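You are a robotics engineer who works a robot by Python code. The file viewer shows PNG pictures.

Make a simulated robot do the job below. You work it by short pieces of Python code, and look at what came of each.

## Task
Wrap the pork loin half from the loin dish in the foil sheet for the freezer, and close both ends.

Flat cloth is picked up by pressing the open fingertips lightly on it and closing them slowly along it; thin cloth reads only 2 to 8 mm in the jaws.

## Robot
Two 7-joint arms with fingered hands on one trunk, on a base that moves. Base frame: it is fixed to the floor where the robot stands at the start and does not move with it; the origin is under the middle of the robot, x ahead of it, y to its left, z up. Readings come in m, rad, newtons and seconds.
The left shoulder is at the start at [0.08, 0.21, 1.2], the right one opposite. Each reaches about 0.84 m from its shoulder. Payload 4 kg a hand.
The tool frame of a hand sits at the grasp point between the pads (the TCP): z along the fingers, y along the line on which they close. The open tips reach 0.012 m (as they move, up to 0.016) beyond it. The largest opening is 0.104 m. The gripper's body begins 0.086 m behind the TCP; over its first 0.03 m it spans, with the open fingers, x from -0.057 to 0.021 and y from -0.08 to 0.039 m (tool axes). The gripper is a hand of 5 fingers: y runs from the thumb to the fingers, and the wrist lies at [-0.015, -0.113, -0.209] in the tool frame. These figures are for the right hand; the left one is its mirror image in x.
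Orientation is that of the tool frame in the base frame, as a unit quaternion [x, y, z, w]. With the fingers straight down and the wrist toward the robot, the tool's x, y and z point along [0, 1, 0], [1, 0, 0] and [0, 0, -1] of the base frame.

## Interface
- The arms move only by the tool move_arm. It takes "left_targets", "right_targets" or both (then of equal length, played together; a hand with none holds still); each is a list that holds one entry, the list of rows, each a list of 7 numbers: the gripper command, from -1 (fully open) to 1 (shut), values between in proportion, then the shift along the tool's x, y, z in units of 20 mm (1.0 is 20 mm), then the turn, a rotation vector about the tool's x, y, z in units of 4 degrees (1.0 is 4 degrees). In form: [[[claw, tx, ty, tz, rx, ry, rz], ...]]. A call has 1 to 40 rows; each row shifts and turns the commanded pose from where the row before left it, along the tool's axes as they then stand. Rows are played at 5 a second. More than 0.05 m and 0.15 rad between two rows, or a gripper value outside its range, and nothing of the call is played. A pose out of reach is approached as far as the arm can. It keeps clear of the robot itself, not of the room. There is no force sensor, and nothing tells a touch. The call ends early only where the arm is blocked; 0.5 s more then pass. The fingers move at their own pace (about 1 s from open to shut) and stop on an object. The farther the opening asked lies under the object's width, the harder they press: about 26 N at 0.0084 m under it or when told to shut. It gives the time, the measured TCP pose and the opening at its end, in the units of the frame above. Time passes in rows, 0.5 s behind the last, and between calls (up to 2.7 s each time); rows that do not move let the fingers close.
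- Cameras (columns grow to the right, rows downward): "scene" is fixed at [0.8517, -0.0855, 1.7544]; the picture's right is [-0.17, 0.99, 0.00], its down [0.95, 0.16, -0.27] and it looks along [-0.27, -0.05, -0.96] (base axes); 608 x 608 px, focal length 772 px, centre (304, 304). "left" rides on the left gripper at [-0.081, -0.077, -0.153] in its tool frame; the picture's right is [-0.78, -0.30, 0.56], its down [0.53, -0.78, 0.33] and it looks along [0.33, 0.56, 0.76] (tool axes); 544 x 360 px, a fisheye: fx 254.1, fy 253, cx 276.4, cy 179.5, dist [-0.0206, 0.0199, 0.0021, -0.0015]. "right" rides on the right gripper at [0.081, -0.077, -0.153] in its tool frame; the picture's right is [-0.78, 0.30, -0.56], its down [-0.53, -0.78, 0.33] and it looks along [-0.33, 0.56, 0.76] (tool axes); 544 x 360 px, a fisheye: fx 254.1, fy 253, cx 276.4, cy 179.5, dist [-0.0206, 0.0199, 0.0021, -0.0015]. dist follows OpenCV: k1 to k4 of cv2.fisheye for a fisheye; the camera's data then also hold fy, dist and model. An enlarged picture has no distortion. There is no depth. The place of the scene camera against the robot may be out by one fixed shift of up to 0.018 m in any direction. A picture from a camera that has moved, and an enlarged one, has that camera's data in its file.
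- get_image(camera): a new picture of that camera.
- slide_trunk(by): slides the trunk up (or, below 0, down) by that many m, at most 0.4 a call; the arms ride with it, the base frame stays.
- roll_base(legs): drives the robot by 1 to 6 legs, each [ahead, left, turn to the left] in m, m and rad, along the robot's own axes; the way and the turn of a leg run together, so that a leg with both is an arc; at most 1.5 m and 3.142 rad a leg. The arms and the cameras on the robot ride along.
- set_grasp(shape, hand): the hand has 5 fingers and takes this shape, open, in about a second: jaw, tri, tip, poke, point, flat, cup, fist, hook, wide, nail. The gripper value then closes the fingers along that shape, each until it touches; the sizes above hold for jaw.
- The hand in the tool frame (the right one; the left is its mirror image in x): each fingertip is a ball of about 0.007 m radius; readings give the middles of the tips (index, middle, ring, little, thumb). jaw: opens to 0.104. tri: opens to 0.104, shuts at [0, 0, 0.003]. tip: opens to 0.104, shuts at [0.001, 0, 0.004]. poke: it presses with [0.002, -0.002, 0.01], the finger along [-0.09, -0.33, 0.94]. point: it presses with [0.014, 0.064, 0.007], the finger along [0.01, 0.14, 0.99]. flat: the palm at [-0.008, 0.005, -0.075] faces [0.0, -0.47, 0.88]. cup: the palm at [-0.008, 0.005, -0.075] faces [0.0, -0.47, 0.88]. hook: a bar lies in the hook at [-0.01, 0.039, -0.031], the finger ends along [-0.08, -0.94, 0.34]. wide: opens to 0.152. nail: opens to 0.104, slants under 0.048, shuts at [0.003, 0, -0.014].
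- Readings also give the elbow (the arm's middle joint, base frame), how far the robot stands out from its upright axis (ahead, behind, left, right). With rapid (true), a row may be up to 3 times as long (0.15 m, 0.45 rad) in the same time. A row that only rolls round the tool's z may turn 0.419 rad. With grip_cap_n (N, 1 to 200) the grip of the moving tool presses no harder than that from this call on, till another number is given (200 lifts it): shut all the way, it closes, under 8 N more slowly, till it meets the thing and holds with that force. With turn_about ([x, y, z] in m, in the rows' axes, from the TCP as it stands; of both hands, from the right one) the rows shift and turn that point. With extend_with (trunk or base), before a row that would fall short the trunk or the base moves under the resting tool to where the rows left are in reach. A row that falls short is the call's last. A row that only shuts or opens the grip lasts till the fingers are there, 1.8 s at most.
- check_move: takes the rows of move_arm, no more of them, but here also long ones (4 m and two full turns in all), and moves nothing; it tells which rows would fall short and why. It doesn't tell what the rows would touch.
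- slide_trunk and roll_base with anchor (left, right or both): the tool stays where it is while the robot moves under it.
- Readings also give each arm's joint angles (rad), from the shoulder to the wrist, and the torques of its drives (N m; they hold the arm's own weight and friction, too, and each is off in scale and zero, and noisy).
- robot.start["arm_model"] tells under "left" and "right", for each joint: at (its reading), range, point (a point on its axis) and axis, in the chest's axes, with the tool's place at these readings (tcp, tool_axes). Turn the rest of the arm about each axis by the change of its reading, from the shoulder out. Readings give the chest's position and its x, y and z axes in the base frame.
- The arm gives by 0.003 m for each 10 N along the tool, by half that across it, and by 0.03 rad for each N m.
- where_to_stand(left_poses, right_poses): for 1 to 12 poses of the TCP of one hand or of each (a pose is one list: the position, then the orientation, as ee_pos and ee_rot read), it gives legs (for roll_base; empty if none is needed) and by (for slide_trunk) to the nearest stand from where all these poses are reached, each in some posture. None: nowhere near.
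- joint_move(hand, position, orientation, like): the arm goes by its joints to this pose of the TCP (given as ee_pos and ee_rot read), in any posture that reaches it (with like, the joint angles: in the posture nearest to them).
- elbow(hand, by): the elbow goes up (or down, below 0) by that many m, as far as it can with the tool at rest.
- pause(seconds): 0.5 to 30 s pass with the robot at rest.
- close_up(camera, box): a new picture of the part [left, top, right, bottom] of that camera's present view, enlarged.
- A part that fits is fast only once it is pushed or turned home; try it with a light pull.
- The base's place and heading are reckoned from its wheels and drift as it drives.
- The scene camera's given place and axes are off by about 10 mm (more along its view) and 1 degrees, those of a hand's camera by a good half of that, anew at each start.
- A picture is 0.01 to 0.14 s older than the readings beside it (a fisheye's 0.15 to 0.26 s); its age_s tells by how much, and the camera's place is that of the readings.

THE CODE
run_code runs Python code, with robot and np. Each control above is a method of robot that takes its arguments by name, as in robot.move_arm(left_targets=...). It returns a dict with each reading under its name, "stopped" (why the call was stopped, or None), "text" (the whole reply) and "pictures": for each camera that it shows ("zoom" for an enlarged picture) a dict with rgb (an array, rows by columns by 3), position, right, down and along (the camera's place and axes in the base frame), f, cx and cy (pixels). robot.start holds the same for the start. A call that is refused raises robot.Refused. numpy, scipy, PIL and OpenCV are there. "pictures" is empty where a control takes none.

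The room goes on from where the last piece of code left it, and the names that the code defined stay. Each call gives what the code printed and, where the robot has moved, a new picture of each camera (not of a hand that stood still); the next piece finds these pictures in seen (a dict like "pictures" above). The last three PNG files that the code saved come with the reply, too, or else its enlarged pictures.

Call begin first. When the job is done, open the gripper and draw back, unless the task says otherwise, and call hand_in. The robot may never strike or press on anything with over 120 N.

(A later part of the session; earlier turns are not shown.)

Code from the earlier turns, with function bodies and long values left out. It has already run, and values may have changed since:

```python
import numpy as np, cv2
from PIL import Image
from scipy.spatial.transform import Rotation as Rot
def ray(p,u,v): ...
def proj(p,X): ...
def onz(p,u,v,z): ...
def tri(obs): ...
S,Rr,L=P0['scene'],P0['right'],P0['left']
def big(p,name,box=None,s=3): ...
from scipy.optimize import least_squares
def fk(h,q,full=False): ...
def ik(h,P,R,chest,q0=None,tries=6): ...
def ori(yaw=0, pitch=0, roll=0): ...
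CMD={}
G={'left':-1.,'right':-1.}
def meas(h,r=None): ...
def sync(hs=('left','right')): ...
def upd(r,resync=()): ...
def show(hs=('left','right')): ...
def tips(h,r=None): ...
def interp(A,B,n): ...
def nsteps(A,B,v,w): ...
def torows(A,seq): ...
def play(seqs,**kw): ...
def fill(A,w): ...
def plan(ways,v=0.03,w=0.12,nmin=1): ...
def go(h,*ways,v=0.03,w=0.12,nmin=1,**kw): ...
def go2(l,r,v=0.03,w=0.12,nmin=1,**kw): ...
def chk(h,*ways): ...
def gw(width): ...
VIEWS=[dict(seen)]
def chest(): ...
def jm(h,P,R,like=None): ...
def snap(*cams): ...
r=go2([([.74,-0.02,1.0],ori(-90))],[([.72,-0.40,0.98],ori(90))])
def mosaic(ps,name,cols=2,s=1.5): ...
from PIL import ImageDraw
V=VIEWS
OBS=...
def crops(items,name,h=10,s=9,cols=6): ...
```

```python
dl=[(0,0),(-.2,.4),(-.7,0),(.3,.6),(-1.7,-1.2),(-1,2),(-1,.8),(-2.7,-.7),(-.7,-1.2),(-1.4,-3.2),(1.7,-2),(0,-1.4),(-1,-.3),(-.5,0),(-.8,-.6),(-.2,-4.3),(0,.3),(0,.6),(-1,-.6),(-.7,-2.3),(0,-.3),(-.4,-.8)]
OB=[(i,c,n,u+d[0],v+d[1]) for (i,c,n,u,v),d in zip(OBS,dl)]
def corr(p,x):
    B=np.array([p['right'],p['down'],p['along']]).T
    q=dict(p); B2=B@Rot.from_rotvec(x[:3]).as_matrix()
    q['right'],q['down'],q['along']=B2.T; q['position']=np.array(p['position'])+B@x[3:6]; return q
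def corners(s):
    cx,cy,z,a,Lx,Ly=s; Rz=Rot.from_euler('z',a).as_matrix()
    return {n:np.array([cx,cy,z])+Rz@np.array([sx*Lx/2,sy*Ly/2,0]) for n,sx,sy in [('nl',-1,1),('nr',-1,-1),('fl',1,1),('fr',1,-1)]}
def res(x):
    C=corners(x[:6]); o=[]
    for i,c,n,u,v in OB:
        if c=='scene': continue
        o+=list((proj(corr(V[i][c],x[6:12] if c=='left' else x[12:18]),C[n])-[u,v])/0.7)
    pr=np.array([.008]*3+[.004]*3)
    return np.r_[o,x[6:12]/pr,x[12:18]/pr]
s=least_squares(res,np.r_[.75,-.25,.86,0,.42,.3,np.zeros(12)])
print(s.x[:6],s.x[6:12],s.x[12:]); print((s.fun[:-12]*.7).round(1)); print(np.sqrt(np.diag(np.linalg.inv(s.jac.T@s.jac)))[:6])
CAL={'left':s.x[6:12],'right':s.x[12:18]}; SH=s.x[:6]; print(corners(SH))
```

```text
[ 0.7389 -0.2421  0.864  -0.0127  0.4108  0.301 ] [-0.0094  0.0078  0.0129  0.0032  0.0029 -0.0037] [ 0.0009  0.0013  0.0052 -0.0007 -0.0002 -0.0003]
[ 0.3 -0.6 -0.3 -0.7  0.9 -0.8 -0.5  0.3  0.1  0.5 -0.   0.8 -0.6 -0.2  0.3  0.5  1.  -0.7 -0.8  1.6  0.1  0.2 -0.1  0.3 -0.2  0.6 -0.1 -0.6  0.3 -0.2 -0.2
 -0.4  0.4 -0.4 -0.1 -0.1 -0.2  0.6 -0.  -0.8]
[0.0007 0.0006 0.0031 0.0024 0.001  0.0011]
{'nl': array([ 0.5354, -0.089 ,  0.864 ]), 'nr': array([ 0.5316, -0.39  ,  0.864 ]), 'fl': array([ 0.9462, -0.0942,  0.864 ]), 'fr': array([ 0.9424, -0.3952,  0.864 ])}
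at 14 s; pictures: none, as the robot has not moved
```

```python
go('left',([.63,0.04,0.95],ori(-90)),([.63,0.04,0.886],))
for z in np.arange(0.886,0.862,-0.002):
    r=go('left',([.63,0.04,z],))
    P,R=meas('left'); t=tips('left')
    print(round(z,4),P,((P[2]-z)*1000).round(1),t[:,2],np.round(r['left_joint torques'],1))
    if P[2]-z>0.0022 or (t[:,2].min()-z)>-0.001: break
```

```text
0.886 [0.63   0.0399 0.8869] 0.9 [0.8844 0.8834 0.8868 0.9064 0.8854] [0.5 9.1 3.8 4.5 0.9 0.2 0. ]
0.884 [0.6291 0.0397 0.8842] 0.2 [0.8814 0.8805 0.8838 0.9033 0.883 ] [1.1 9.  3.9 3.8 0.9 0.2 0. ]
0.882 [0.6288 0.041  0.8825] 0.5 [0.88   0.879  0.8824 0.902  0.881 ] [ 1.1  8.4  3.   4.3  0.7  0.1 -0.1]
0.88 [0.63   0.0403 0.8824] 2.4 [0.8799 0.8789 0.8823 0.9019 0.8809] [ 0.9  8.4  3.7  3.8  0.8  0.3 -0.1]
at 18 s; pictures: scene, left
```

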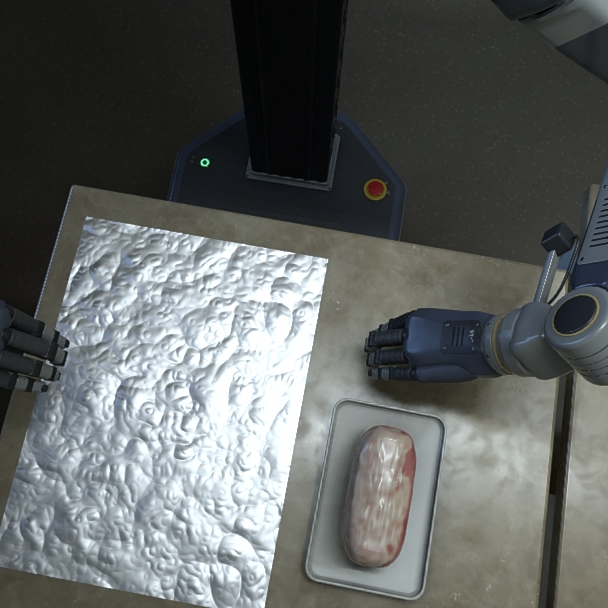

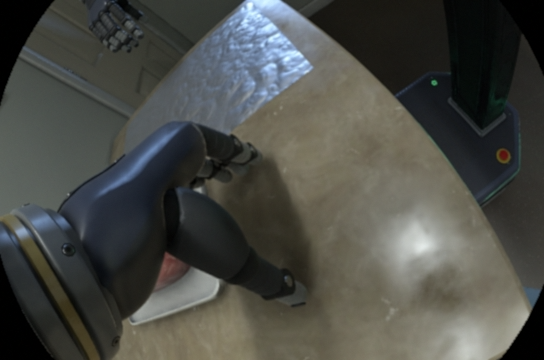

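```python
for z in np.arange(0.878,0.862,-0.002):
    r=go('left',([.63,0.04,z],))
    P,R=meas('left'); t=tips('left')
    print(round(z,4),P,((P[2]-z)*1000).round(1),t[:,2],np.round(r['left_joint torques'],1),np.array(r['left_fingertips'])[1])
    if P[2]-z>0.0035 or (t[:,2].min()-z)>0.0005: break
```

```text
0.878 [0.6296 0.0407 0.8791] 1.1 [0.8766 0.8756 0.879  0.8986 0.8776] [ 0.8  8.2  3.7  4.1  0.8  0.3 -0.1] [0.0107 0.0589 0.0038]
0.876 [0.6303 0.0402 0.8775] 1.5 [0.875  0.874  0.8774 0.897  0.876 ] [ 1.   8.3  3.5  4.1  0.8  0.2 -0.1] [0.0107 0.0589 0.0038]
0.874 [0.6297 0.0394 0.8748] 0.8 [0.8723 0.8713 0.8747 0.8943 0.8733] [ 0.7  8.3  3.9  4.3  0.8  0.1 -0.1] [0.0107 0.0589 0.0038]
0.872 [0.6295 0.0411 0.873 ] 1.0 [0.8705 0.8695 0.8729 0.8925 0.8715] [ 0.1  8.3  3.6  3.8  0.8  0.3 -0.1] [0.0107 0.0589 0.0038]
0.87 [0.629  0.0396 0.8705] 0.5 [0.868  0.867  0.8704 0.89   0.869 ] [ 0.7  7.8  3.   3.6  0.6  0.2 -0.1] [0.0107 0.0589 0.0038]
0.868 [0.6301 0.0408 0.8698] 1.8 [0.8676 0.8667 0.8702 0.8898 0.868 ] [-0.4  7.   2.5  3.4  0.3  0.1 -0.1] [0.0107 0.0589 0.0038]
0.866 [0.6301 0.0393 0.8703] 4.3 [0.8684 0.8678 0.8711 0.8907 0.8681] [ 0.   7.9  1.2  3.6 -0.4  0.1  0. ] [0.0101 0.0592 0.0036]
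at 22 s; pictures: scene, left
```

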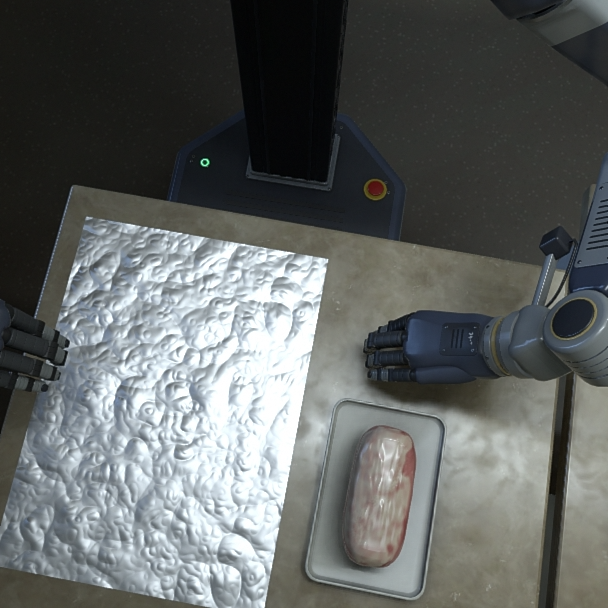

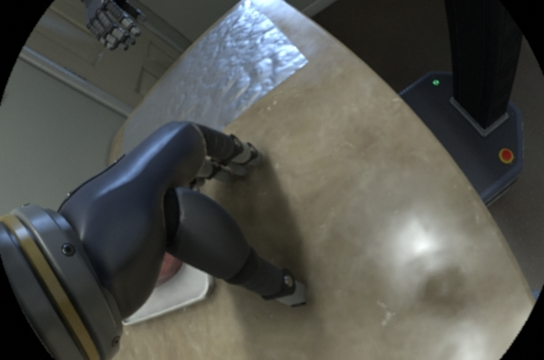

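```python
ZT=0.860
go('left',([.63,0.04,0.93],))
FT={}
for g in (-1,-.6,-.3,0,.3,.6,.8,1):
    r=go('left',(None,None,g),nmin=3)
    FT[g]=np.array(r['left_fingertips']); print(g,r['left_gripper_width'],FT[g].ravel())
def res2(x): return np.r_[res(x),(x[2]-0.8615)/0.0005]
s=least_squares(res2,s.x); CAL={'left':s.x[6:12],'right':s.x[12:18]}; SH=s.x[:6]; print(SH,corners(SH))
SV=[(snap('scene')['scene'],tips('left'))]
z=robot.close_up(camera='scene',box=[340,290,460,410])
print(tips('left'),[proj(SV[0][0],t) for t in tips('left')])
```

```text
-1 0.1042 [-0.006   0.0574  0.0029  0.0103  0.0589  0.0042  0.0278  0.0601  0.0004  0.0438  0.0564 -0.0192  0.     -0.0595  0.0011]
-0.6 0.0851 [-0.0059  0.0493  0.0036  0.0117  0.0489  0.0047  0.0269  0.0488  0.0002  0.043   0.0498 -0.0148  0.     -0.0499  0.0031]
-0.3 0.0693 [-0.0052  0.0397  0.0037  0.0113  0.0405  0.0039  0.0272  0.0416 -0.001   0.0423  0.0428 -0.0123 -0.0003 -0.0398  0.004 ]
0 0.0524 [-0.006   0.0333  0.0041  0.0116  0.033   0.0042  0.0269  0.0344 -0.0003  0.0416  0.0353 -0.0119  0.0012 -0.035   0.003 ]
0.3 0.0338 [-0.0066  0.0246  0.0041  0.0105  0.0263  0.0041  0.0269  0.026   0.0001  0.0417  0.0281 -0.0117  0.0004 -0.0236  0.0033]
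0.6 0.0203 [-0.0062  0.0167  0.0045  0.0111  0.018   0.0036  0.0281  0.0182  0.      0.0434  0.0202 -0.0111 -0.0006 -0.0165  0.0039]
0.8 0.0092 [-0.0059  0.0115  0.0038  0.0107  0.013   0.0037  0.0274  0.013  -0.0001  0.0429  0.0152 -0.0119  0.0001 -0.0124  0.0024]
1 0.0001 [-0.0066  0.0049  0.0041  0.0105  0.0039  0.0027  0.027   0.0043 -0.0002  0.0432  0.0062 -0.0118  0.0014  0.0014  0.0014]
[ 0.7388 -0.2421  0.8616 -0.0127  0.411   0.3011] {'nl': array([ 0.5353, -0.0889,  0.8616]), 'nr': array([ 0.5315, -0.39  ,  0.8616]), 'fl': array([ 0.9462, -0.0941,  0.8616]), 'fr': array([ 0.9424, -0.3952,  0.8616])}
[[0.6222 0.0347 0.9264]
 [0.6393 0.0357 0.9278]
 [0.6558 0.0352 0.9306]
 [0.672  0.0333 0.9422]
 [0.6302 0.0382 0.9291]] [array([446.1099, 326.7464]), array([445.3522, 341.5059]), array([443.6138, 355.4458]), array([441.8835, 367.6   ]), array([448.8282, 333.652 ])]
at 36 s; pictures: scene, left, 046_zoom.png
```

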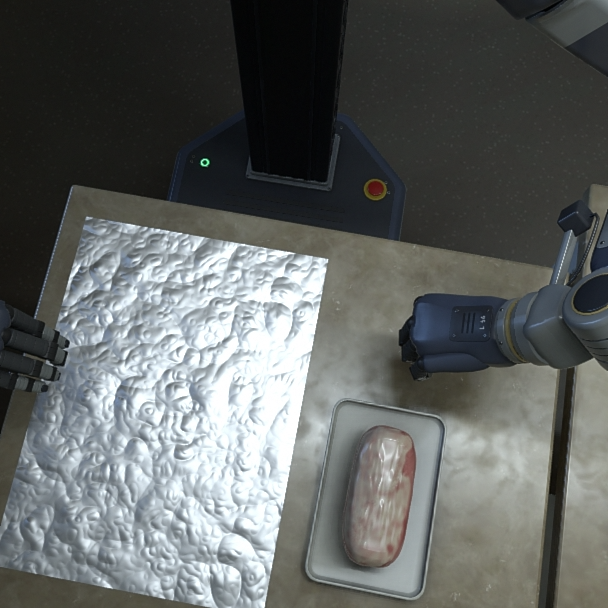

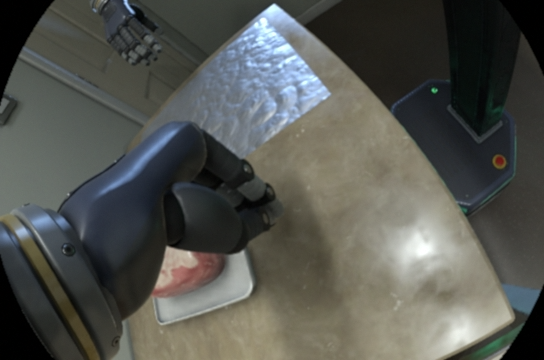

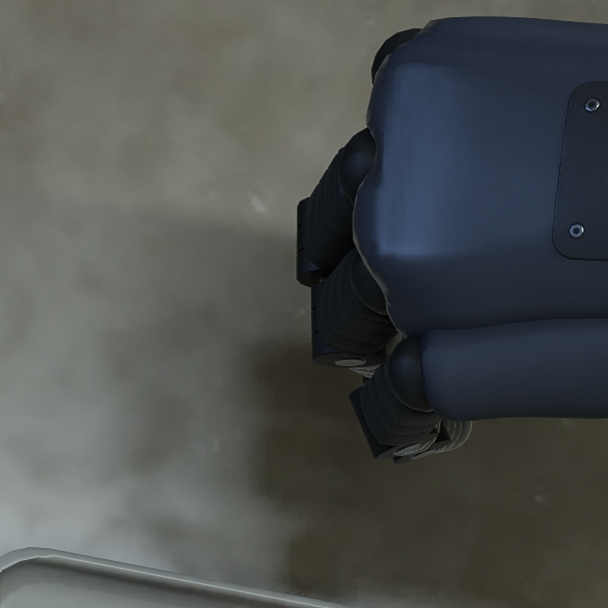

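```python
go('left',(None,None,-1),nmin=4)
im=S['rgb'].astype(float); bl=im[:,:,2]-im[:,:,0]
mask=((bl>3)&(im.mean(2)>95)|(im.mean(2)>200)).astype(np.uint8); mask[:200]=0; mask[:,332:]=0
mask=cv2.morphologyEx(mask,cv2.MORPH_CLOSE,np.ones((5,5),np.uint8))
n,lab,st,_=cv2.connectedComponentsWithStats(mask); mask=(lab==1+np.argmax(st[1:,4]))
E=[('l',np.nonzero(mask[v])[0].max()+.5,v) for v in range(270,600,20)]+[('r',np.nonzero(mask[v])[0].min()-.5,v) for v in range(230,540,20)]+[('n',u,np.nonzero(mask[:,u])[0].min()-.5) for u in range(95,320,20)]+[('f',u,np.nonzero(mask[:,u])[0].max()+.5) for u in range(5,200,20)]
C=corners(SH); ED={'l':('nl','fl'),'r':('nr','fr'),'n':('nl','nr'),'f':('fl','fr')}
def res3(x):
    p=corr(S,x); o=[]
    for e,u,v in E:
        a,b=proj(p,C[ED[e][0]]),proj(p,C[ED[e][1]]); d=(b-a)/np.linalg.norm(b-a)
        o.append(d[0]*(v-a[1])-d[1]*(u-a[0]))
    return np.r_[np.array(o)/1.5,x/np.array([.015]*3+[.012]*3)]
s3=least_squares(res3,np.zeros(6),loss='soft_l1'); print(s3.x,(s3.fun*1.5).round(1)); CAL['scene']=s3.x
def cam(p,c): return corr(p,CAL[c])
Sc=cam(S,'scene')
for z in (0.89,0.90):
  print([onz(Sc,u,v,z) for u,v in [(385,425),(371,568),(349,490),(413,498),(343,530),(405,540),(360,450),(416,455)]])
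print('dish',[onz(Sc,u,v,0.872) for u,v in [(335,398),(447,418),(303,578),(422,602)]])
big(V[1]['right'],'a.png',(190,0,290,80),8); big(V[1]['left'],'b.png',(250,170,390,290),6); big(V[3]['right'],'c.png',(280,35,390,135),7)
```

```text
[ 0.3035  0.2518  0.0293 -0.2235  0.2675  0.0925] [  8.8  11.1  14.5  17.8  20.2  22.5  -1.1  -1.7  -2.4  -3.   -3.7  -3.3  -5.    2.4  -2.3  -6.9  56.4  -0.8  -0.3   0.2  -0.3  -0.8  -0.3   0.2   0.7   0.2
   0.7   0.2   0.7   0.2  -0.3   0.2  -0.3  -0.9   0.6   0.1   0.6   0.1  -0.4  -0.9   0.5   0.    0.5  -0.   -0.5   9.    8.1   5.2   3.3   1.4  -1.5  -2.4
  -4.3  -6.2  -8.1  30.3  25.2   2.9 -27.9  33.4  11.6]
[array([ 0.7648, -0.0388,  0.89  ]), array([ 0.913 , -0.0561,  0.89  ]), array([ 0.8399, -0.0774,  0.89  ]), array([ 0.8405, -0.0117,  0.89  ]), array([ 0.8801, -0.0832,  0.89  ]), array([ 0.8834, -0.0217,  0.89  ]), array([ 0.7963, -0.066 ,  0.89  ]), array([ 0.7942, -0.0063,  0.89  ])]
[array([ 0.7698, -0.0421,  0.9   ]), array([ 0.916, -0.059,  0.9  ]), array([ 0.8439, -0.0801,  0.9   ]), array([ 0.8445, -0.0153,  0.9   ]), array([ 0.8835, -0.0858,  0.9   ]), array([ 0.8867, -0.0252,  0.9   ]), array([ 0.8009, -0.0689,  0.9   ]), array([ 0.7988, -0.01  ,  0.9   ])]
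dish [array([ 0.7315, -0.0885,  0.872 ]), array([0.7376, 0.0384, 0.872 ]), array([ 0.9231, -0.1166,  0.872 ]), array([ 0.9347, -0.0009,  0.872 ])]
at 43 s; pictures: scene, left, a.png, b.png, c.png
```

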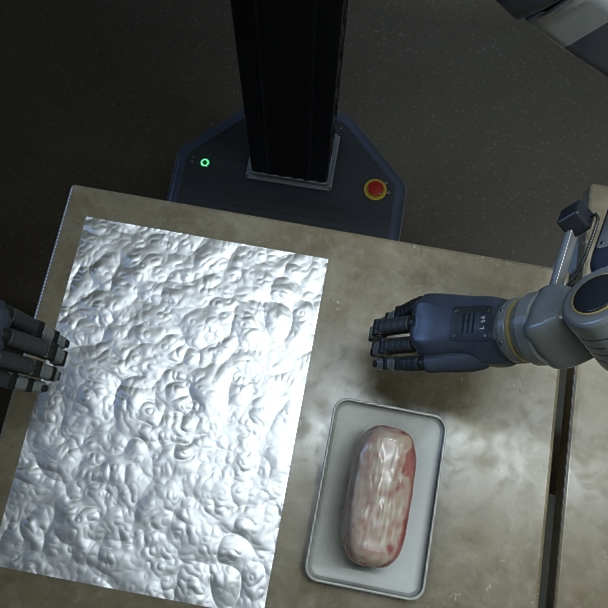

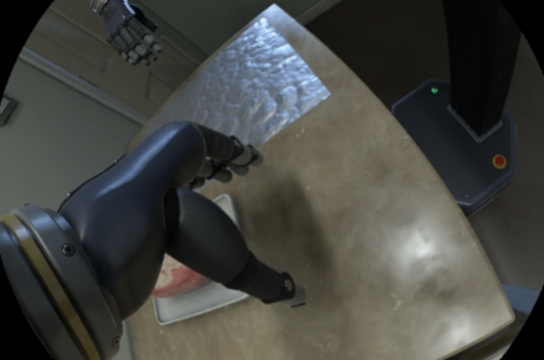

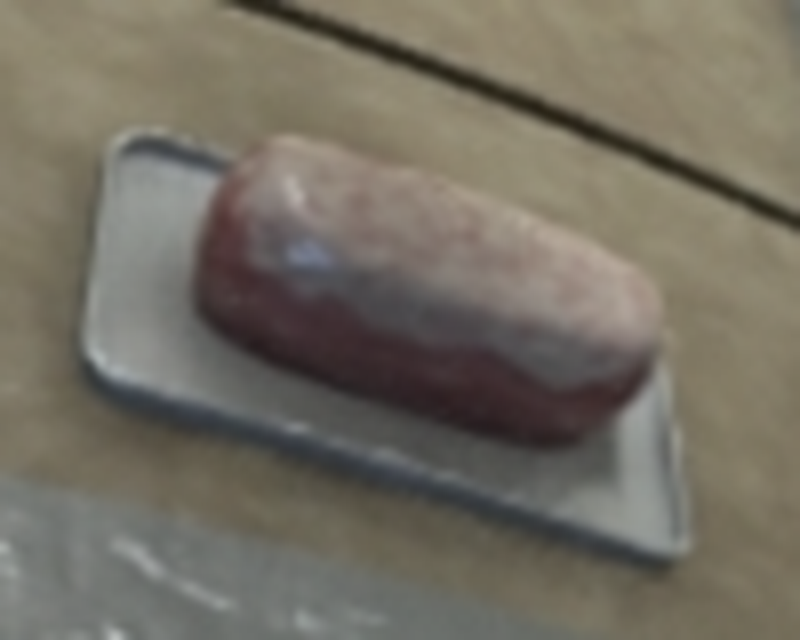

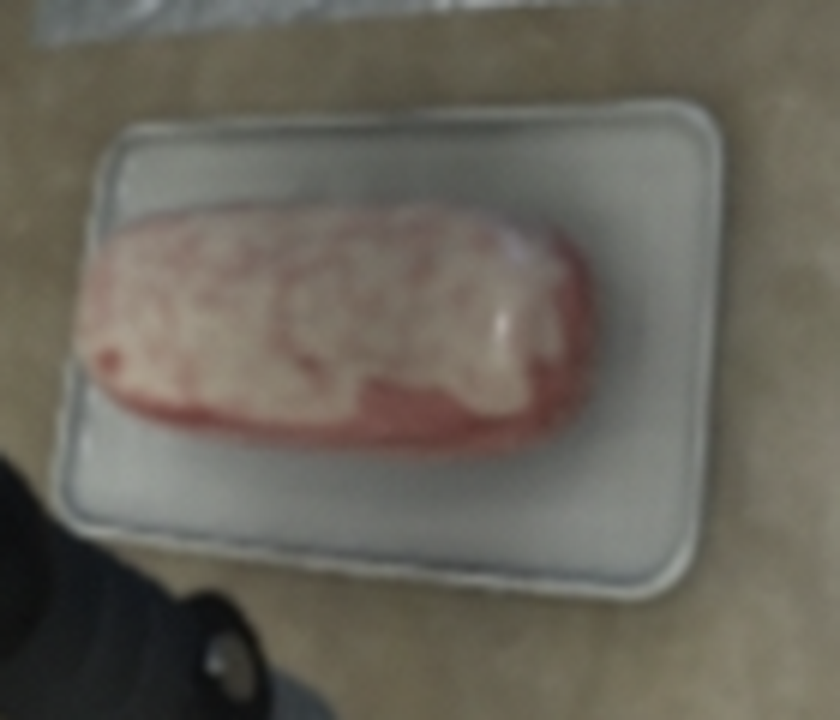

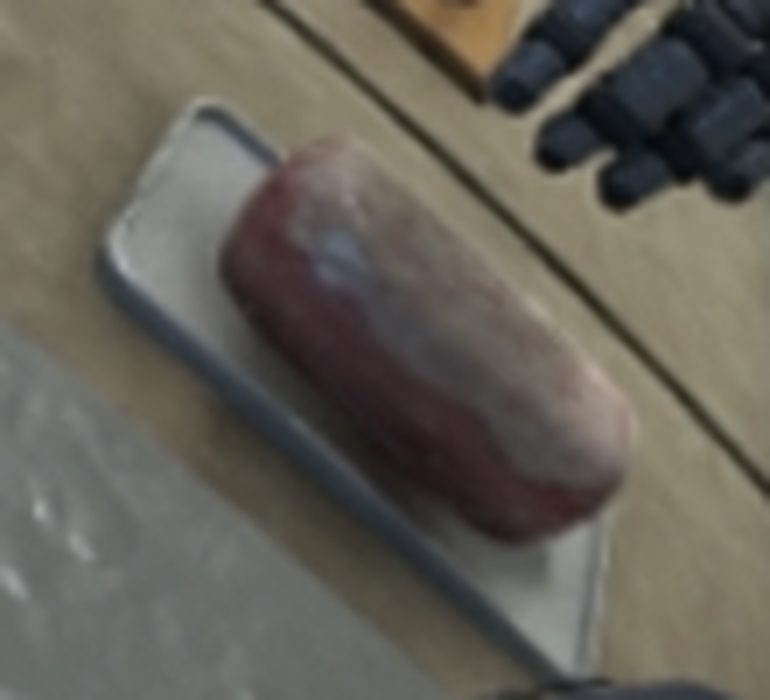

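```python
E=[('l',328,258.7),('n',328,258.7),('r',85.6,216.2),('n',85.6,216.2),('l',266,607),('f',0,566),('f',209,606.6),('r',0,561)]
s3=least_squares(res3,np.zeros(6)); print(s3.x,(s3.fun*1.5).round(1)); CAL['scene']=s3.x
Sc=cam(S,'scene')
# loin outline points
def zp(box,s,pts): return [(box[0]+x/s-.5,box[1]+y/s-.5) for x,y in pts]
OUT=[(cam(V[1]['right'],'right'),zp((190,0),8,[(280,135),(225,178),(195,260),(205,320),(300,375),(430,422),(540,445),(600,425),(660,345),(655,290),(600,245),(440,180)])),
(cam(V[1]['left'],'left'),zp((250,170),6,[(77,310),(105,245),(200,212),(330,200),(470,205),(560,230),(598,310),(580,405),(520,448),(380,455),(220,438),(120,410)])),
(cam(V[3]['right'],'right'),zp((280,35),7,[(335,137),(275,172),(222,255),(245,315),(360,430),(500,543),(580,520),(632,455),(615,385),(480,255)])),
(Sc,zp((261,370),608/238,[(310,141),(262,168),(235,235),(213,350),(212,450),(245,493),(300,505),(345,478),(375,390),(396,250),(385,180),(355,152)]))]
th,ph=np.meshgrid(np.linspace(-np.pi/2,np.pi/2,31),np.linspace(0,2*np.pi,49))
def sq(x):
    cx,cy,cz,yaw,a,b,c,e1,e2=x; f=lambda t,e: np.sign(t)*np.abs(t)**e
    X=np.stack([a*f(np.sin(th),e1),b*f(np.cos(th),e1)*f(np.cos(ph),e2),c*f(np.cos(th),e1)*f(np.sin(ph),e2)],-1).reshape(-1,3)
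    return X@Rot.from_euler('z',yaw).as_matrix().T+[cx,cy,cz]
def projN(p,X):
    d=np.array(X)-p['position']; x,y,z=d@p['right'],d@p['down'],d@p['along']
    if p.get('model')=='fisheye':
        r=np.hypot(x,y); t=np.arctan2(r,z); k=p['dist']; td=t*(1+k[0]*t**2+k[1]*t**4+k[2]*t**6+k[3]*t**8)
        return np.stack([p['cx']+p['f']*td*x/r,p['cy']+p['fy']*td*y/r],-1)
    return np.stack([p['cx']+p['f']*x/z,p['cy']+p['f']*y/z],-1)
def res4(x):
    X=sq(x); o=[]
    for p,pts in OUT:
        hull=cv2.convexHull(projN(p,X).astype(np.float32))
        o+=[cv2.pointPolygonTest(hull,(float(u),float(v)),True) for u,v in pts]
    return np.array(o)
s4=least_squares(res4,[.83,.02,.895,0,.075,.033,.03,.5,.8],diff_step=None,x_scale=[.01]*3+[.1]+[.01]*3+[.2,.2],jac=lambda x: np.array([(res4(x+np.eye(9)[i]*d)-res4(x-np.eye(9)[i]*d))/(2*d) for i,d in enumerate([5e-4]*3+[.01]+[5e-4]*3+[.02,.02])]).T)
print(s4.x,s4.fun.round(1)); LO=s4.x
```

```text
[-0.0108  0.0093  0.0085  0.0113 -0.0149  0.0062] [ 0.2 -0.3  1.5  2.   1.9  0.3 -1.8 -3.3 -1.1  0.9  0.9  1.4 -1.9  0.8]
[ 0.8029  0.0068  0.8892 -0.0332  0.0739  0.0347  0.0366  0.5973  1.0339] [-1.5 -0.1  0.5 -0.7 -0.6 -0.9 -0.4  1.2  0.7 -0.3 -0.2  0.3 -0.6 -0.1  1.7  0.8  0.8  0.3  1.2  0.3 -0.5 -0.3 -0.3 -1.7 -1.8  0.3  0.5  0.5  0.7 -0.3  1.7
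  0.4 -0.3  1.5 -1.  -0.1 -0.7 -1.1 -0.5 -0.4 -0.4  1.   0.5 -0.   0.8  0.1]
at 43 s; pictures: none, as the robot has not moved
```

```python
Rg=ori(-92)
chk('left',([.70,0.02,0.98],Rg),([.797,0.007,0.98],),([.797,0.007,0.888],))
go('left',([.65,0.03,0.98],Rg),([.797,0.007,0.98],),([.797,0.007,0.94],))
show(['left'])
```

```text
every row is in reach
left fingertips at the last pose, as now bent (base frame): [[0.789, -0.05, 0.885], [0.806, -0.052, 0.884], [0.823, -0.054, 0.888], [0.838, -0.052, 0.907], [0.799, 0.067, 0.887]]
left P [0.7981 0.0061 0.9396] err [ 1.1 -0.9 -0.4] rot [ 0.   0.3 -0.1] w 0.0971 q [ 0.66  1.28 -1.19  0.93  1.75 -1.57 -1.38] elb [0.53 0.19 1.1 ]
at 48 s; pictures: scene, left
```

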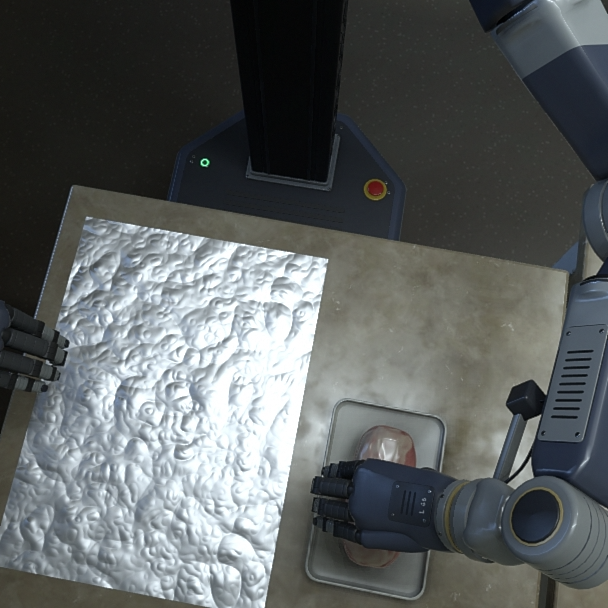

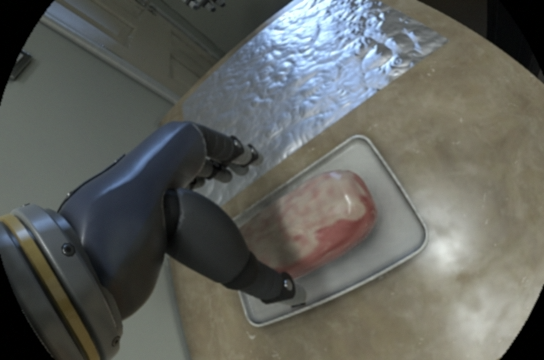

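```python
go('left',([.797,0.007,0.888],),v=0.012)
show(['left']); print(tips('left'))
go('left',(None,None,gw(0.075)),nmin=3,grip_cap_n=20)
r=go('left',(None,None,1),nmin=6)
show(['left']); print(tips('left'))
```

```text
left P [0.7966 0.0068 0.8873] err [-0.4 -0.2 -0.7] rot [ 0.   0.2 -0.1] w 0.0971 q [ 0.65  1.2  -1.23  0.89  1.71 -1.51 -1.46] elb [0.52 0.19 1.08]
[[ 0.7885 -0.0498  0.884 ]
 [ 0.805  -0.0527  0.8831]
 [ 0.8221 -0.0547  0.8869]
 [ 0.8375 -0.0515  0.9063]
 [ 0.7983  0.0663  0.8862]]
left P [0.797  0.008  0.8881] err [0.  1.  0.1] rot [ 0.   0.2 -0.2] w 0.0691 q [ 0.65  1.2  -1.23  0.89  1.71 -1.51 -1.46] elb [0.52 0.18 1.08]
[[ 0.7896 -0.0309  0.884 ]
 [ 0.8065 -0.0314  0.8836]
 [ 0.8235 -0.0316  0.888 ]
 [ 0.8384 -0.0293  0.899 ]
 [ 0.798   0.0484  0.8843]]
at 57 s; pictures: scene, left
```

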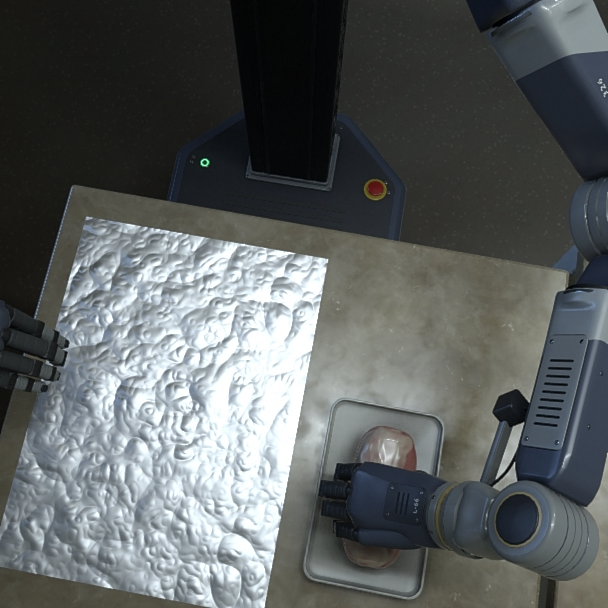

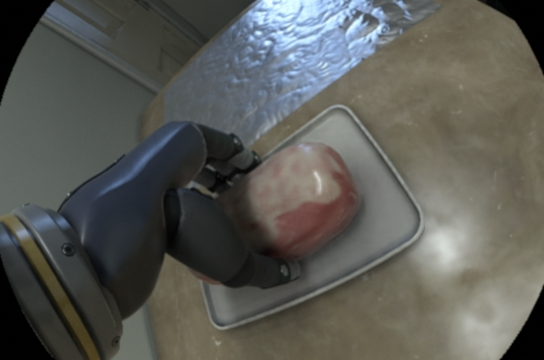

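```python
go('right',([.72,-0.47,0.96],ori(80)))
go('left',([.797,0.007,0.90],),v=0.006)
go('left',([.797,0.007,0.935],),v=0.012)
show(); print(tips('left'))
```

```text
left P [0.7968 0.0075 0.9346] err [-0.2  0.5 -0.4] rot [ 0.1  0.2 -0.1] w 0.0683 q [ 0.66  1.27 -1.18  0.94  1.73 -1.58 -1.38] elb [0.52 0.19 1.1 ]
right P [ 0.7179 -0.4682  0.9605] err [-2.1  1.8  0.5] rot [-0.1  0.4 -0.2] w 0.1038 q [ 0.98  1.06 -1.    1.41  1.54 -1.7  -1.07] elb [ 0.44 -0.64  1.05]
[[ 0.7895 -0.0315  0.9304]
 [ 0.8065 -0.0325  0.9302]
 [ 0.8225 -0.0322  0.9347]
 [ 0.8382 -0.0297  0.9455]
 [ 0.7977  0.0479  0.9309]]
at 60 s; pictures: scene, right, left
```

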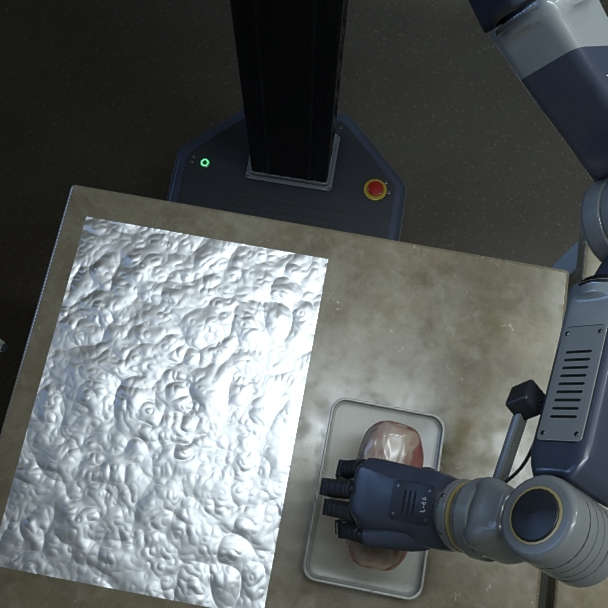

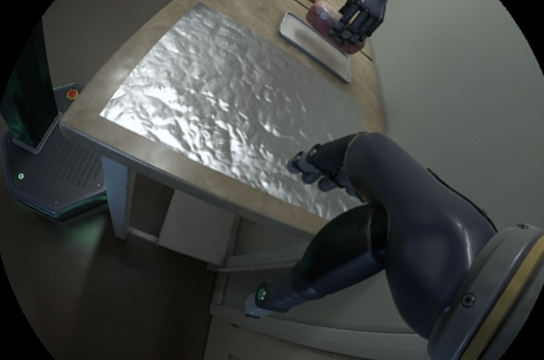

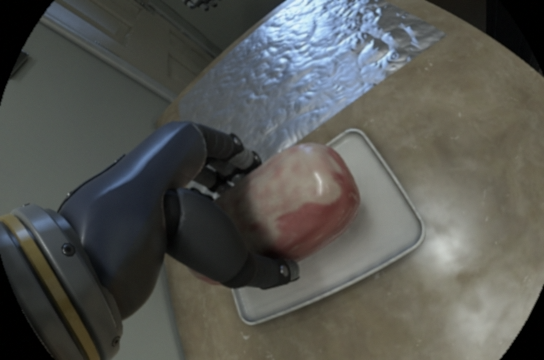

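```python
go('left',([.733,-0.2425,0.935],ori(-90.8)),v=0.02)
go('left',([.733,-0.2425,0.894],),v=0.01)
for z in np.arange(0.892,0.878,-0.002):
    r=go('left',([.733,-0.2425,z],))
    P,R=meas('left'); 
    print(round(z,4),P,((P[2]-z)*1000).round(1),np.round(r['left_joint torques'],1))
    if P[2]-z>0.002: break
```

```text
0.892 [ 0.7329 -0.2426  0.8934] 1.4 [ 0.7 11.8  4.2  3.7  0.5  0.6 -0. ]
0.89 [ 0.7326 -0.2427  0.8908] 0.8 [ 0.8 11.7  4.4  4.1  0.5  0.6 -0. ]
0.888 [ 0.7338 -0.2439  0.8875] -0.5 [ 0.3 11.8  4.4  4.1  0.5  0.6 -0.1]
0.886 [ 0.7338 -0.2435  0.8862] 0.2 [ 0.5 11.8  4.5  3.8  0.5  0.6 -0.1]
0.884 [ 0.7329 -0.2436  0.8857] 1.7 [ 0.9 11.7  4.4  4.   0.6  0.6 -0. ]
0.882 [ 0.7332 -0.2439  0.8836] 1.6 [ 0.3 12.   4.7  3.8  0.6  0.6 -0. ]
0.88 [ 0.7325 -0.2433  0.88  ] 0.0 [ 0.6 11.4  4.3  4.   0.5  0.6 -0.1]
0.878 [ 0.7319 -0.2428  0.8782] 0.2 [ 0.3 11.9  4.5  4.1  0.6  0.6 -0. ]
at 69 s; pictures: scene, left
```

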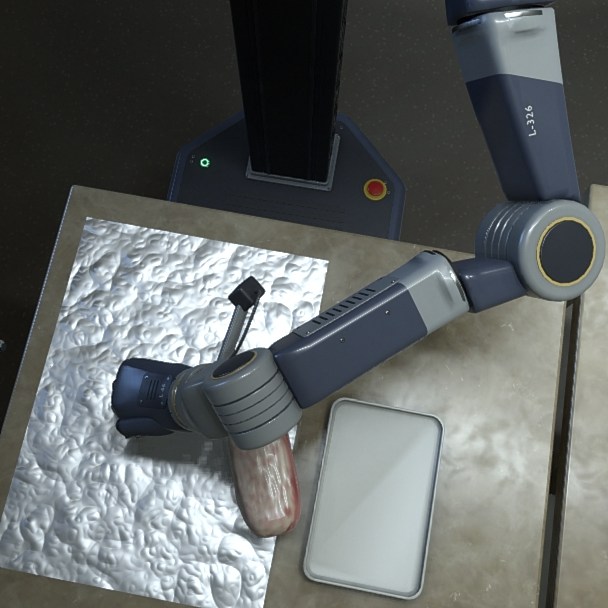

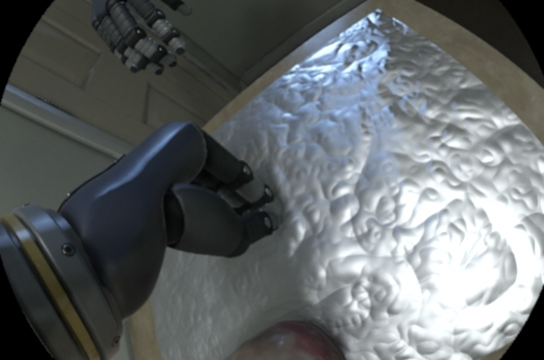

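```python
go('left',([.733,-0.2425,0.99],),v=0.03)
go('left',([.70,0.03,1.03],ori(-70),-1))
show()
z=robot.close_up(camera='scene',box=[170,370,370,570])
```

```text
left P [0.7    0.0298 1.0319] err [ 0.  -0.2  1.9] rot [-0.2 -0.2  0. ] w 0.0981 q [ 1.07  1.28 -1.11  1.61  1.73 -1.55 -0.73] elb [0.43 0.26 1.11]
right P [ 0.719  -0.4681  0.9604] err [-1.   1.9  0.4] rot [-0.1  0.4 -0.2] w 0.1038 q [ 0.98  1.07 -1.02  1.41  1.54 -1.69 -1.08] elb [ 0.44 -0.64  1.05]
at 75 s; pictures: scene, left, 074_zoom.png
```

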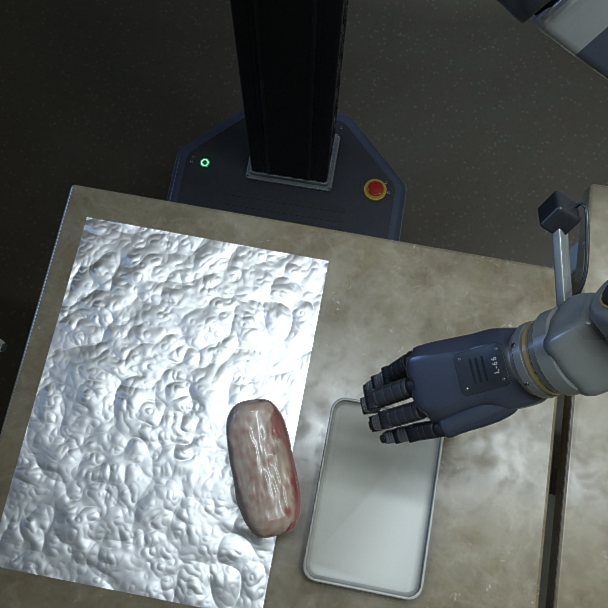

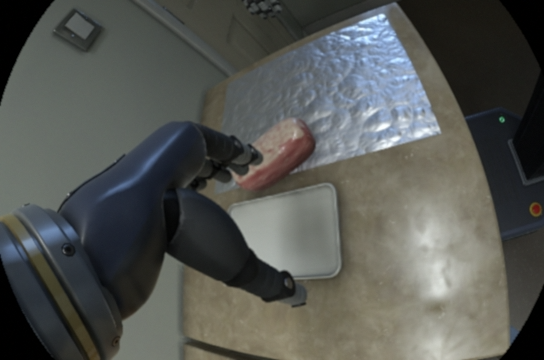

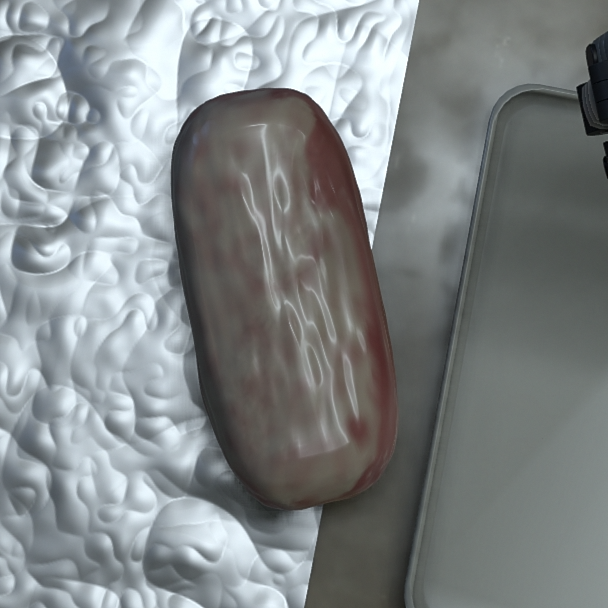

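```python
pts=zp((170,370),608/200,[(265,88),(205,103),(175,145),(174,220),(200,380),(235,478),(295,510),(365,488),(396,435),(390,330),(358,190),(325,112)])
OUT=[(Sc,pts)]
def fitpose(OUT_,x0,free):
    global OUT; OUT=OUT_
    def f(y):
        x=np.array(x0,float); x[free]=y; return res4(x)
    st=np.array([5e-4]*3+[.01]+[5e-4]*3+[.02,.02])[free]
    s=least_squares(f,np.array(x0)[free],x_scale=st*20,jac=lambda y: np.array([(f(y+np.eye(len(y))[i]*d)-f(y-np.eye(len(y))[i]*d))/(2*d) for i,d in enumerate(st)]).T)
    x=np.array(x0,float); x[free]=s.x; return x,s.fun.round(1)
x0=LO.copy(); x0[:4]=[.79,-.12,.892,.3]
print(fitpose([(Sc,pts)],x0,[0,1,3,4,5]))
z=robot.close_up(camera='right',box=[240,30,360,130])
z2=robot.close_up(camera='left',box=[220,100,340,200])
```

```text
(array([ 0.7931, -0.1236,  0.892 ,  0.3657,  0.0737,  0.0347,  0.0366,  0.5973,  1.0339]), array([ 0.2, -0.2, -0.1,  0.4, -0.1, -0. , -0.4,  0.5, -0. , -0.4,  0.3, -0. ]))
at 77 s; pictures: 076_zoom.png, 077_zoom.png
```

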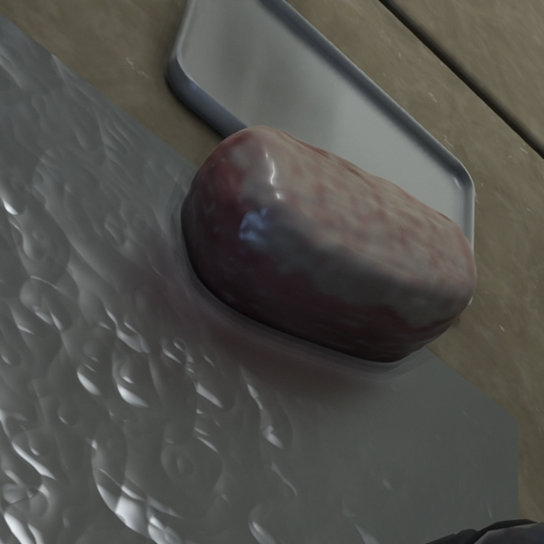

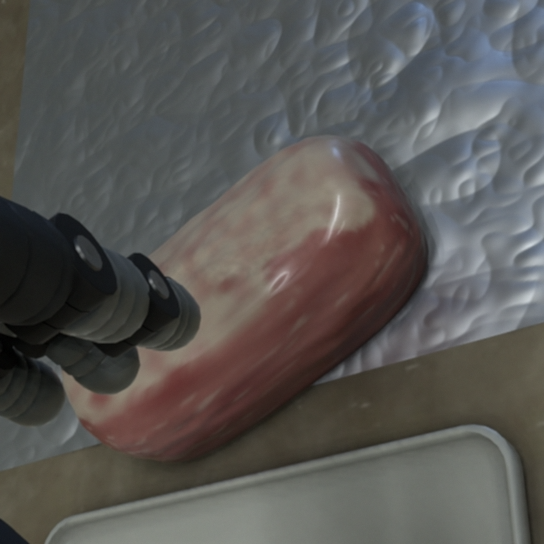

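```python
print('dish',[onz(Sc,u,v,0.872) for u,v in [(330,412),(316,490),(303,570),(445,425),(425,585)]])
r=upd(robot.set_grasp(shape='tri',hand='left')); G['left']=-1; print(np.array(r['left_fingertips']))
Rg=ori(-69)
c=np.array([.7931,-.1236,0])-Rg[:,0]*0.001
go('left',([c[0],c[1],0.99],Rg,gw(.094)),([c[0],c[1],0.945],))
show(['left']); print(tips('left'))
```

```text
dish [array([ 0.7205, -0.0592,  0.872 ]), array([ 0.8083, -0.0617,  0.872 ]), array([ 0.8937, -0.0627,  0.872 ]), array([0.7144, 0.0719, 0.872 ]), array([0.8882, 0.0695, 0.872 ])]
[[-0.0091  0.0588  0.003 ]
 [ 0.009   0.059   0.0038]
 [ 0.0252 -0.0066 -0.0515]
 [ 0.0372 -0.0088 -0.0559]
 [ 0.0004 -0.0599  0.0012]]
left P [ 0.7913 -0.1254  0.9449] err [-0.8664 -1.4416 -0.1   ] rot [ 0.1  0.  -0. ] w 0.0922 q [ 0.58  1.23 -1.26  1.3   1.51 -1.22 -0.61] elb [0.54 0.17 1.09]
[[ 0.8018 -0.1796  0.9405]
 [ 0.8202 -0.1736  0.9406]
 [ 0.8116 -0.1101  0.9996]
 [ 0.8221 -0.1038  1.0073]
 [ 0.7716 -0.0739  0.9421]]
at 82 s; pictures: scene, left
```

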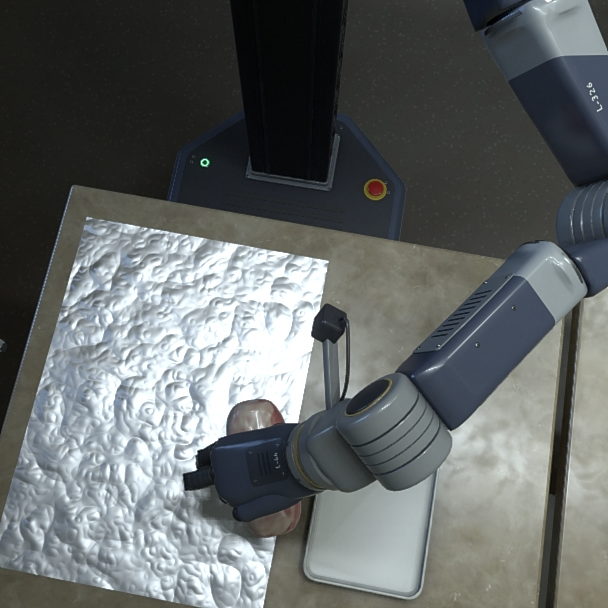

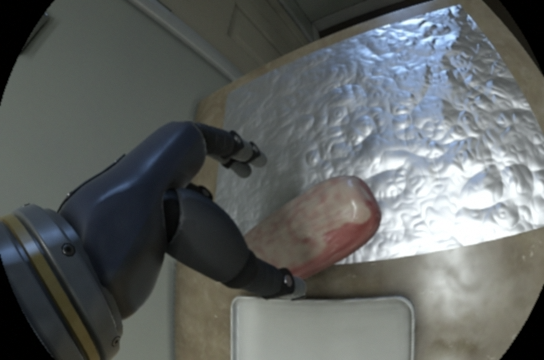

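```python
c=c+[0.001,0.0,0]
go('left',([c[0],c[1],0.895],),v=0.012)
for z in np.arange(0.892,0.875,-0.003):
    r=go('left',([c[0],c[1],z],))
    P,R=meas('left'); 
    print(round(z,4),P,((P[2]-z)*1000).round(1),np.round(r['left_joint torques'],1),np.array(r['left_fingertips'])[2:4].ravel())
    if P[2]-z>0.0028: break
z=robot.close_up(camera='right',box=[230,20,390,160])
```

```text
0.892 [ 0.7934 -0.1243  0.8915] -0.5 [ 0.4 11.6  4.   4.3  0.4  0.7  0. ] [ 0.0244 -0.0071 -0.0547  0.0365 -0.0093 -0.0624]
0.889 [ 0.7922 -0.1256  0.8896] 0.6 [ 0.6 12.3  4.2  3.8  0.6  0.7 -0. ] [ 0.0244 -0.0071 -0.0547  0.0365 -0.0093 -0.0624]
0.886 [ 0.7923 -0.1243  0.8864] 0.4 [ 0.8 11.9  4.5  4.5  0.4  0.6  0. ] [ 0.0244 -0.0071 -0.0547  0.0365 -0.0093 -0.0624]
0.883 [ 0.7935 -0.1234  0.8846] 1.6 [ 0.1 11.5  3.5  3.9  0.4  0.5 -0. ] [ 0.0249 -0.0075 -0.0558  0.0365 -0.0093 -0.0624]
0.88 [ 0.7933 -0.1247  0.8834] 3.4 [ 0.6  9.4  2.4  2.6  0.1  0.2 -0. ] [ 0.0244 -0.0084 -0.0559  0.0365 -0.0093 -0.0624]
at 87 s; pictures: scene, left, 087_zoom.png
```

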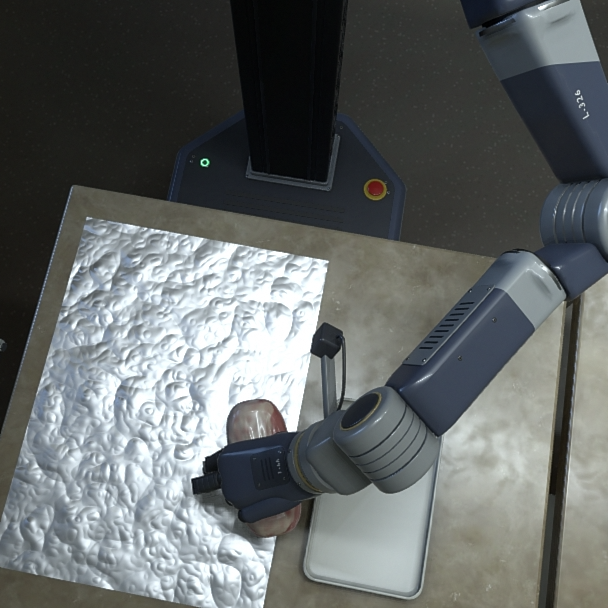

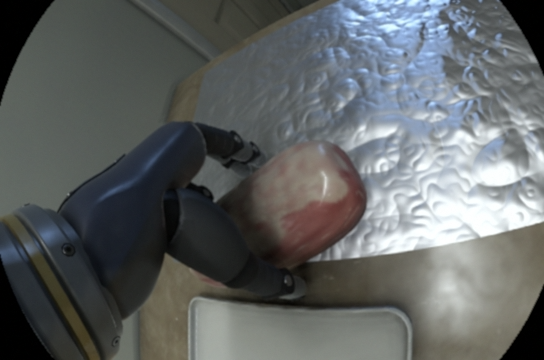

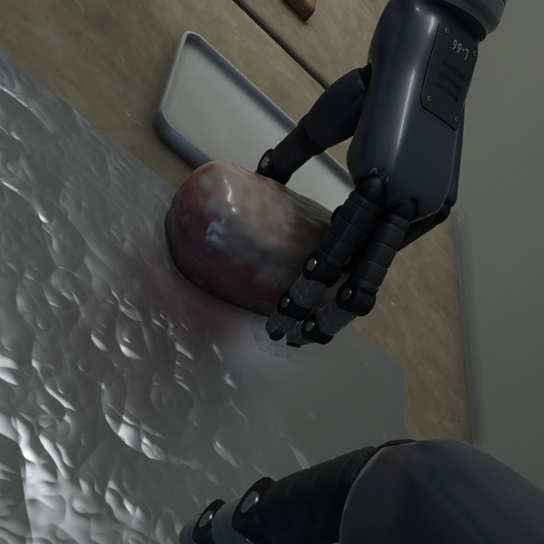

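```python
go('left',([c[0],c[1],0.884],))
go('left',(None,None,gw(0.072)),nmin=3,grip_cap_n=20)
r=go('left',(None,None,1),nmin=5)
show(['left']); print(np.array(r['left_fingertips']).ravel())
r=go('left',([c[0],c[1],0.897],),v=0.004)
show(['left']); print(np.array(r['left_fingertips']).ravel(),r['left_joint torques'])
r=upd(robot.pause(seconds=1.5)); print(r['left_gripper_width'],np.array(r['left_fingertips']).ravel(),r['left_joint torques'])
z=robot.close_up(camera='right',box=[230,20,390,160])
```

```text
left P [ 0.7933 -0.1254  0.8835] err [ 0.1336 -1.4416 -0.5   ] rot [ 0.1 -0.1 -0.1] w 0.0672 q [ 0.58  1.12 -1.32  1.25  1.45 -1.12 -0.7 ] elb [0.52 0.17 1.06]
[-0.0081  0.0417  0.0045  0.009   0.0409  0.0039  0.0254 -0.0036 -0.0649  0.037  -0.0047 -0.0694 -0.0007 -0.0386  0.0037]
left P [ 0.7934 -0.1253  0.8973] err [ 0.2336 -1.3416  0.3   ] rot [ 0.1  0.  -0.1] w 0.0672 q [ 0.58  1.13 -1.3   1.26  1.46 -1.15 -0.68] elb [0.53 0.17 1.07]
[-0.0088  0.0406  0.0046  0.009   0.0409  0.0039  0.0254 -0.0036 -0.0649  0.037  -0.0047 -0.0694 -0.0007 -0.0386  0.0037] [-0.06, 13.73, 6.06, 5.04, 0.88, 0.95, 0.05]
0.0672 [-0.0088  0.0406  0.0046  0.009   0.0409  0.0039  0.0254 -0.0036 -0.0649  0.037  -0.0047 -0.0694 -0.0007 -0.0386  0.0037] [0.58, 13.8, 5.59, 4.75, 0.86, 1.01, -0.01]
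at 93 s; pictures: scene, left, 094_zoom.png
```

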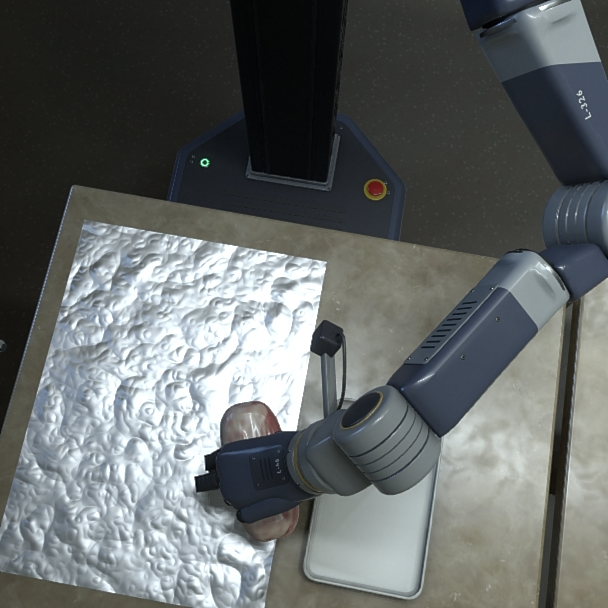

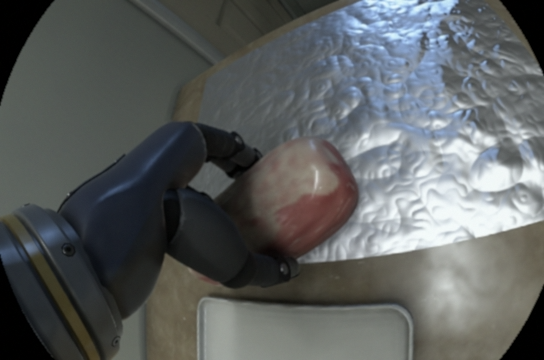

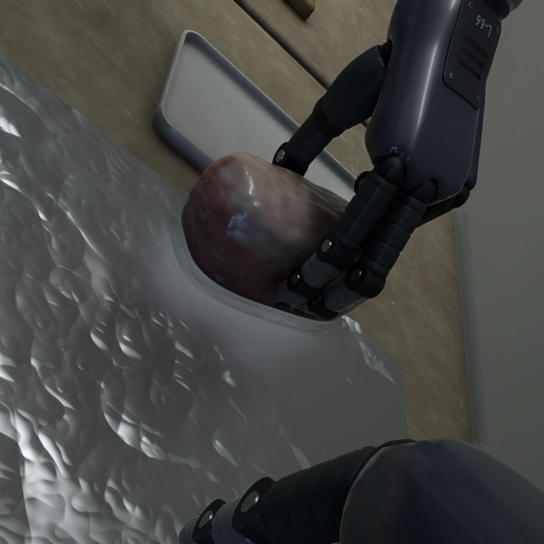

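```python
for n,(u,v) in dict(nl0=(328,258.7),nr0=(85.6,216.2),nl=(326,262),nr=(83,222),l=(264,607),f=(0,571)).items(): print(n,onz(Sc,u,v,0.8615))
r=go('left',([.765,-0.185,0.898],ori(-81)),v=0.008)
print(r['left_gripper_width'],np.array(r['left_fingertips']).ravel(),r['left_joint torques'])
if r['left_gripper_width']>0.06:
    r=go('left',([.742,-0.2445,0.898],ori(-93)),v=0.008)
    print(r['left_gripper_width'],np.array(r['left_fingertips']).ravel(),r['left_joint torques'])
show(['left'])
```

```text
nl0 [ 0.5357 -0.0891  0.8615]
nr0 [ 0.5289 -0.3918  0.8615]
nl [ 0.5403 -0.0908  0.8615]
nr [ 0.5369 -0.3932  0.8615]
l [ 0.9384 -0.0982  0.8615]
f [ 0.9473 -0.3888  0.8615]
0.0619 [-0.0088  0.0419  0.0036  0.009   0.0409  0.0039  0.0254 -0.0036 -0.0649  0.037  -0.0047 -0.0694 -0.0007 -0.0386  0.0037] [0.49, 13.03, 5.99, 4.4, 0.84, 0.96, 0.06]
0.0615 [-0.0088  0.0419  0.0036  0.009   0.0409  0.0039  0.0254 -0.0036 -0.0649  0.037  -0.0047 -0.0694 -0.0007 -0.0386  0.0037] [0.25, 14.11, 5.62, 4.45, 1.07, 0.81, -0.07]
left P [ 0.7422 -0.2444  0.8967] err [ 0.2  0.1 -1.3] rot [0.  0.3 0. ] w 0.0615 q [ 0.28  1.16 -1.29  1.18  1.56 -1.22 -0.87] elb [0.57 0.1  1.07]
at 98 s; pictures: scene, left
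```

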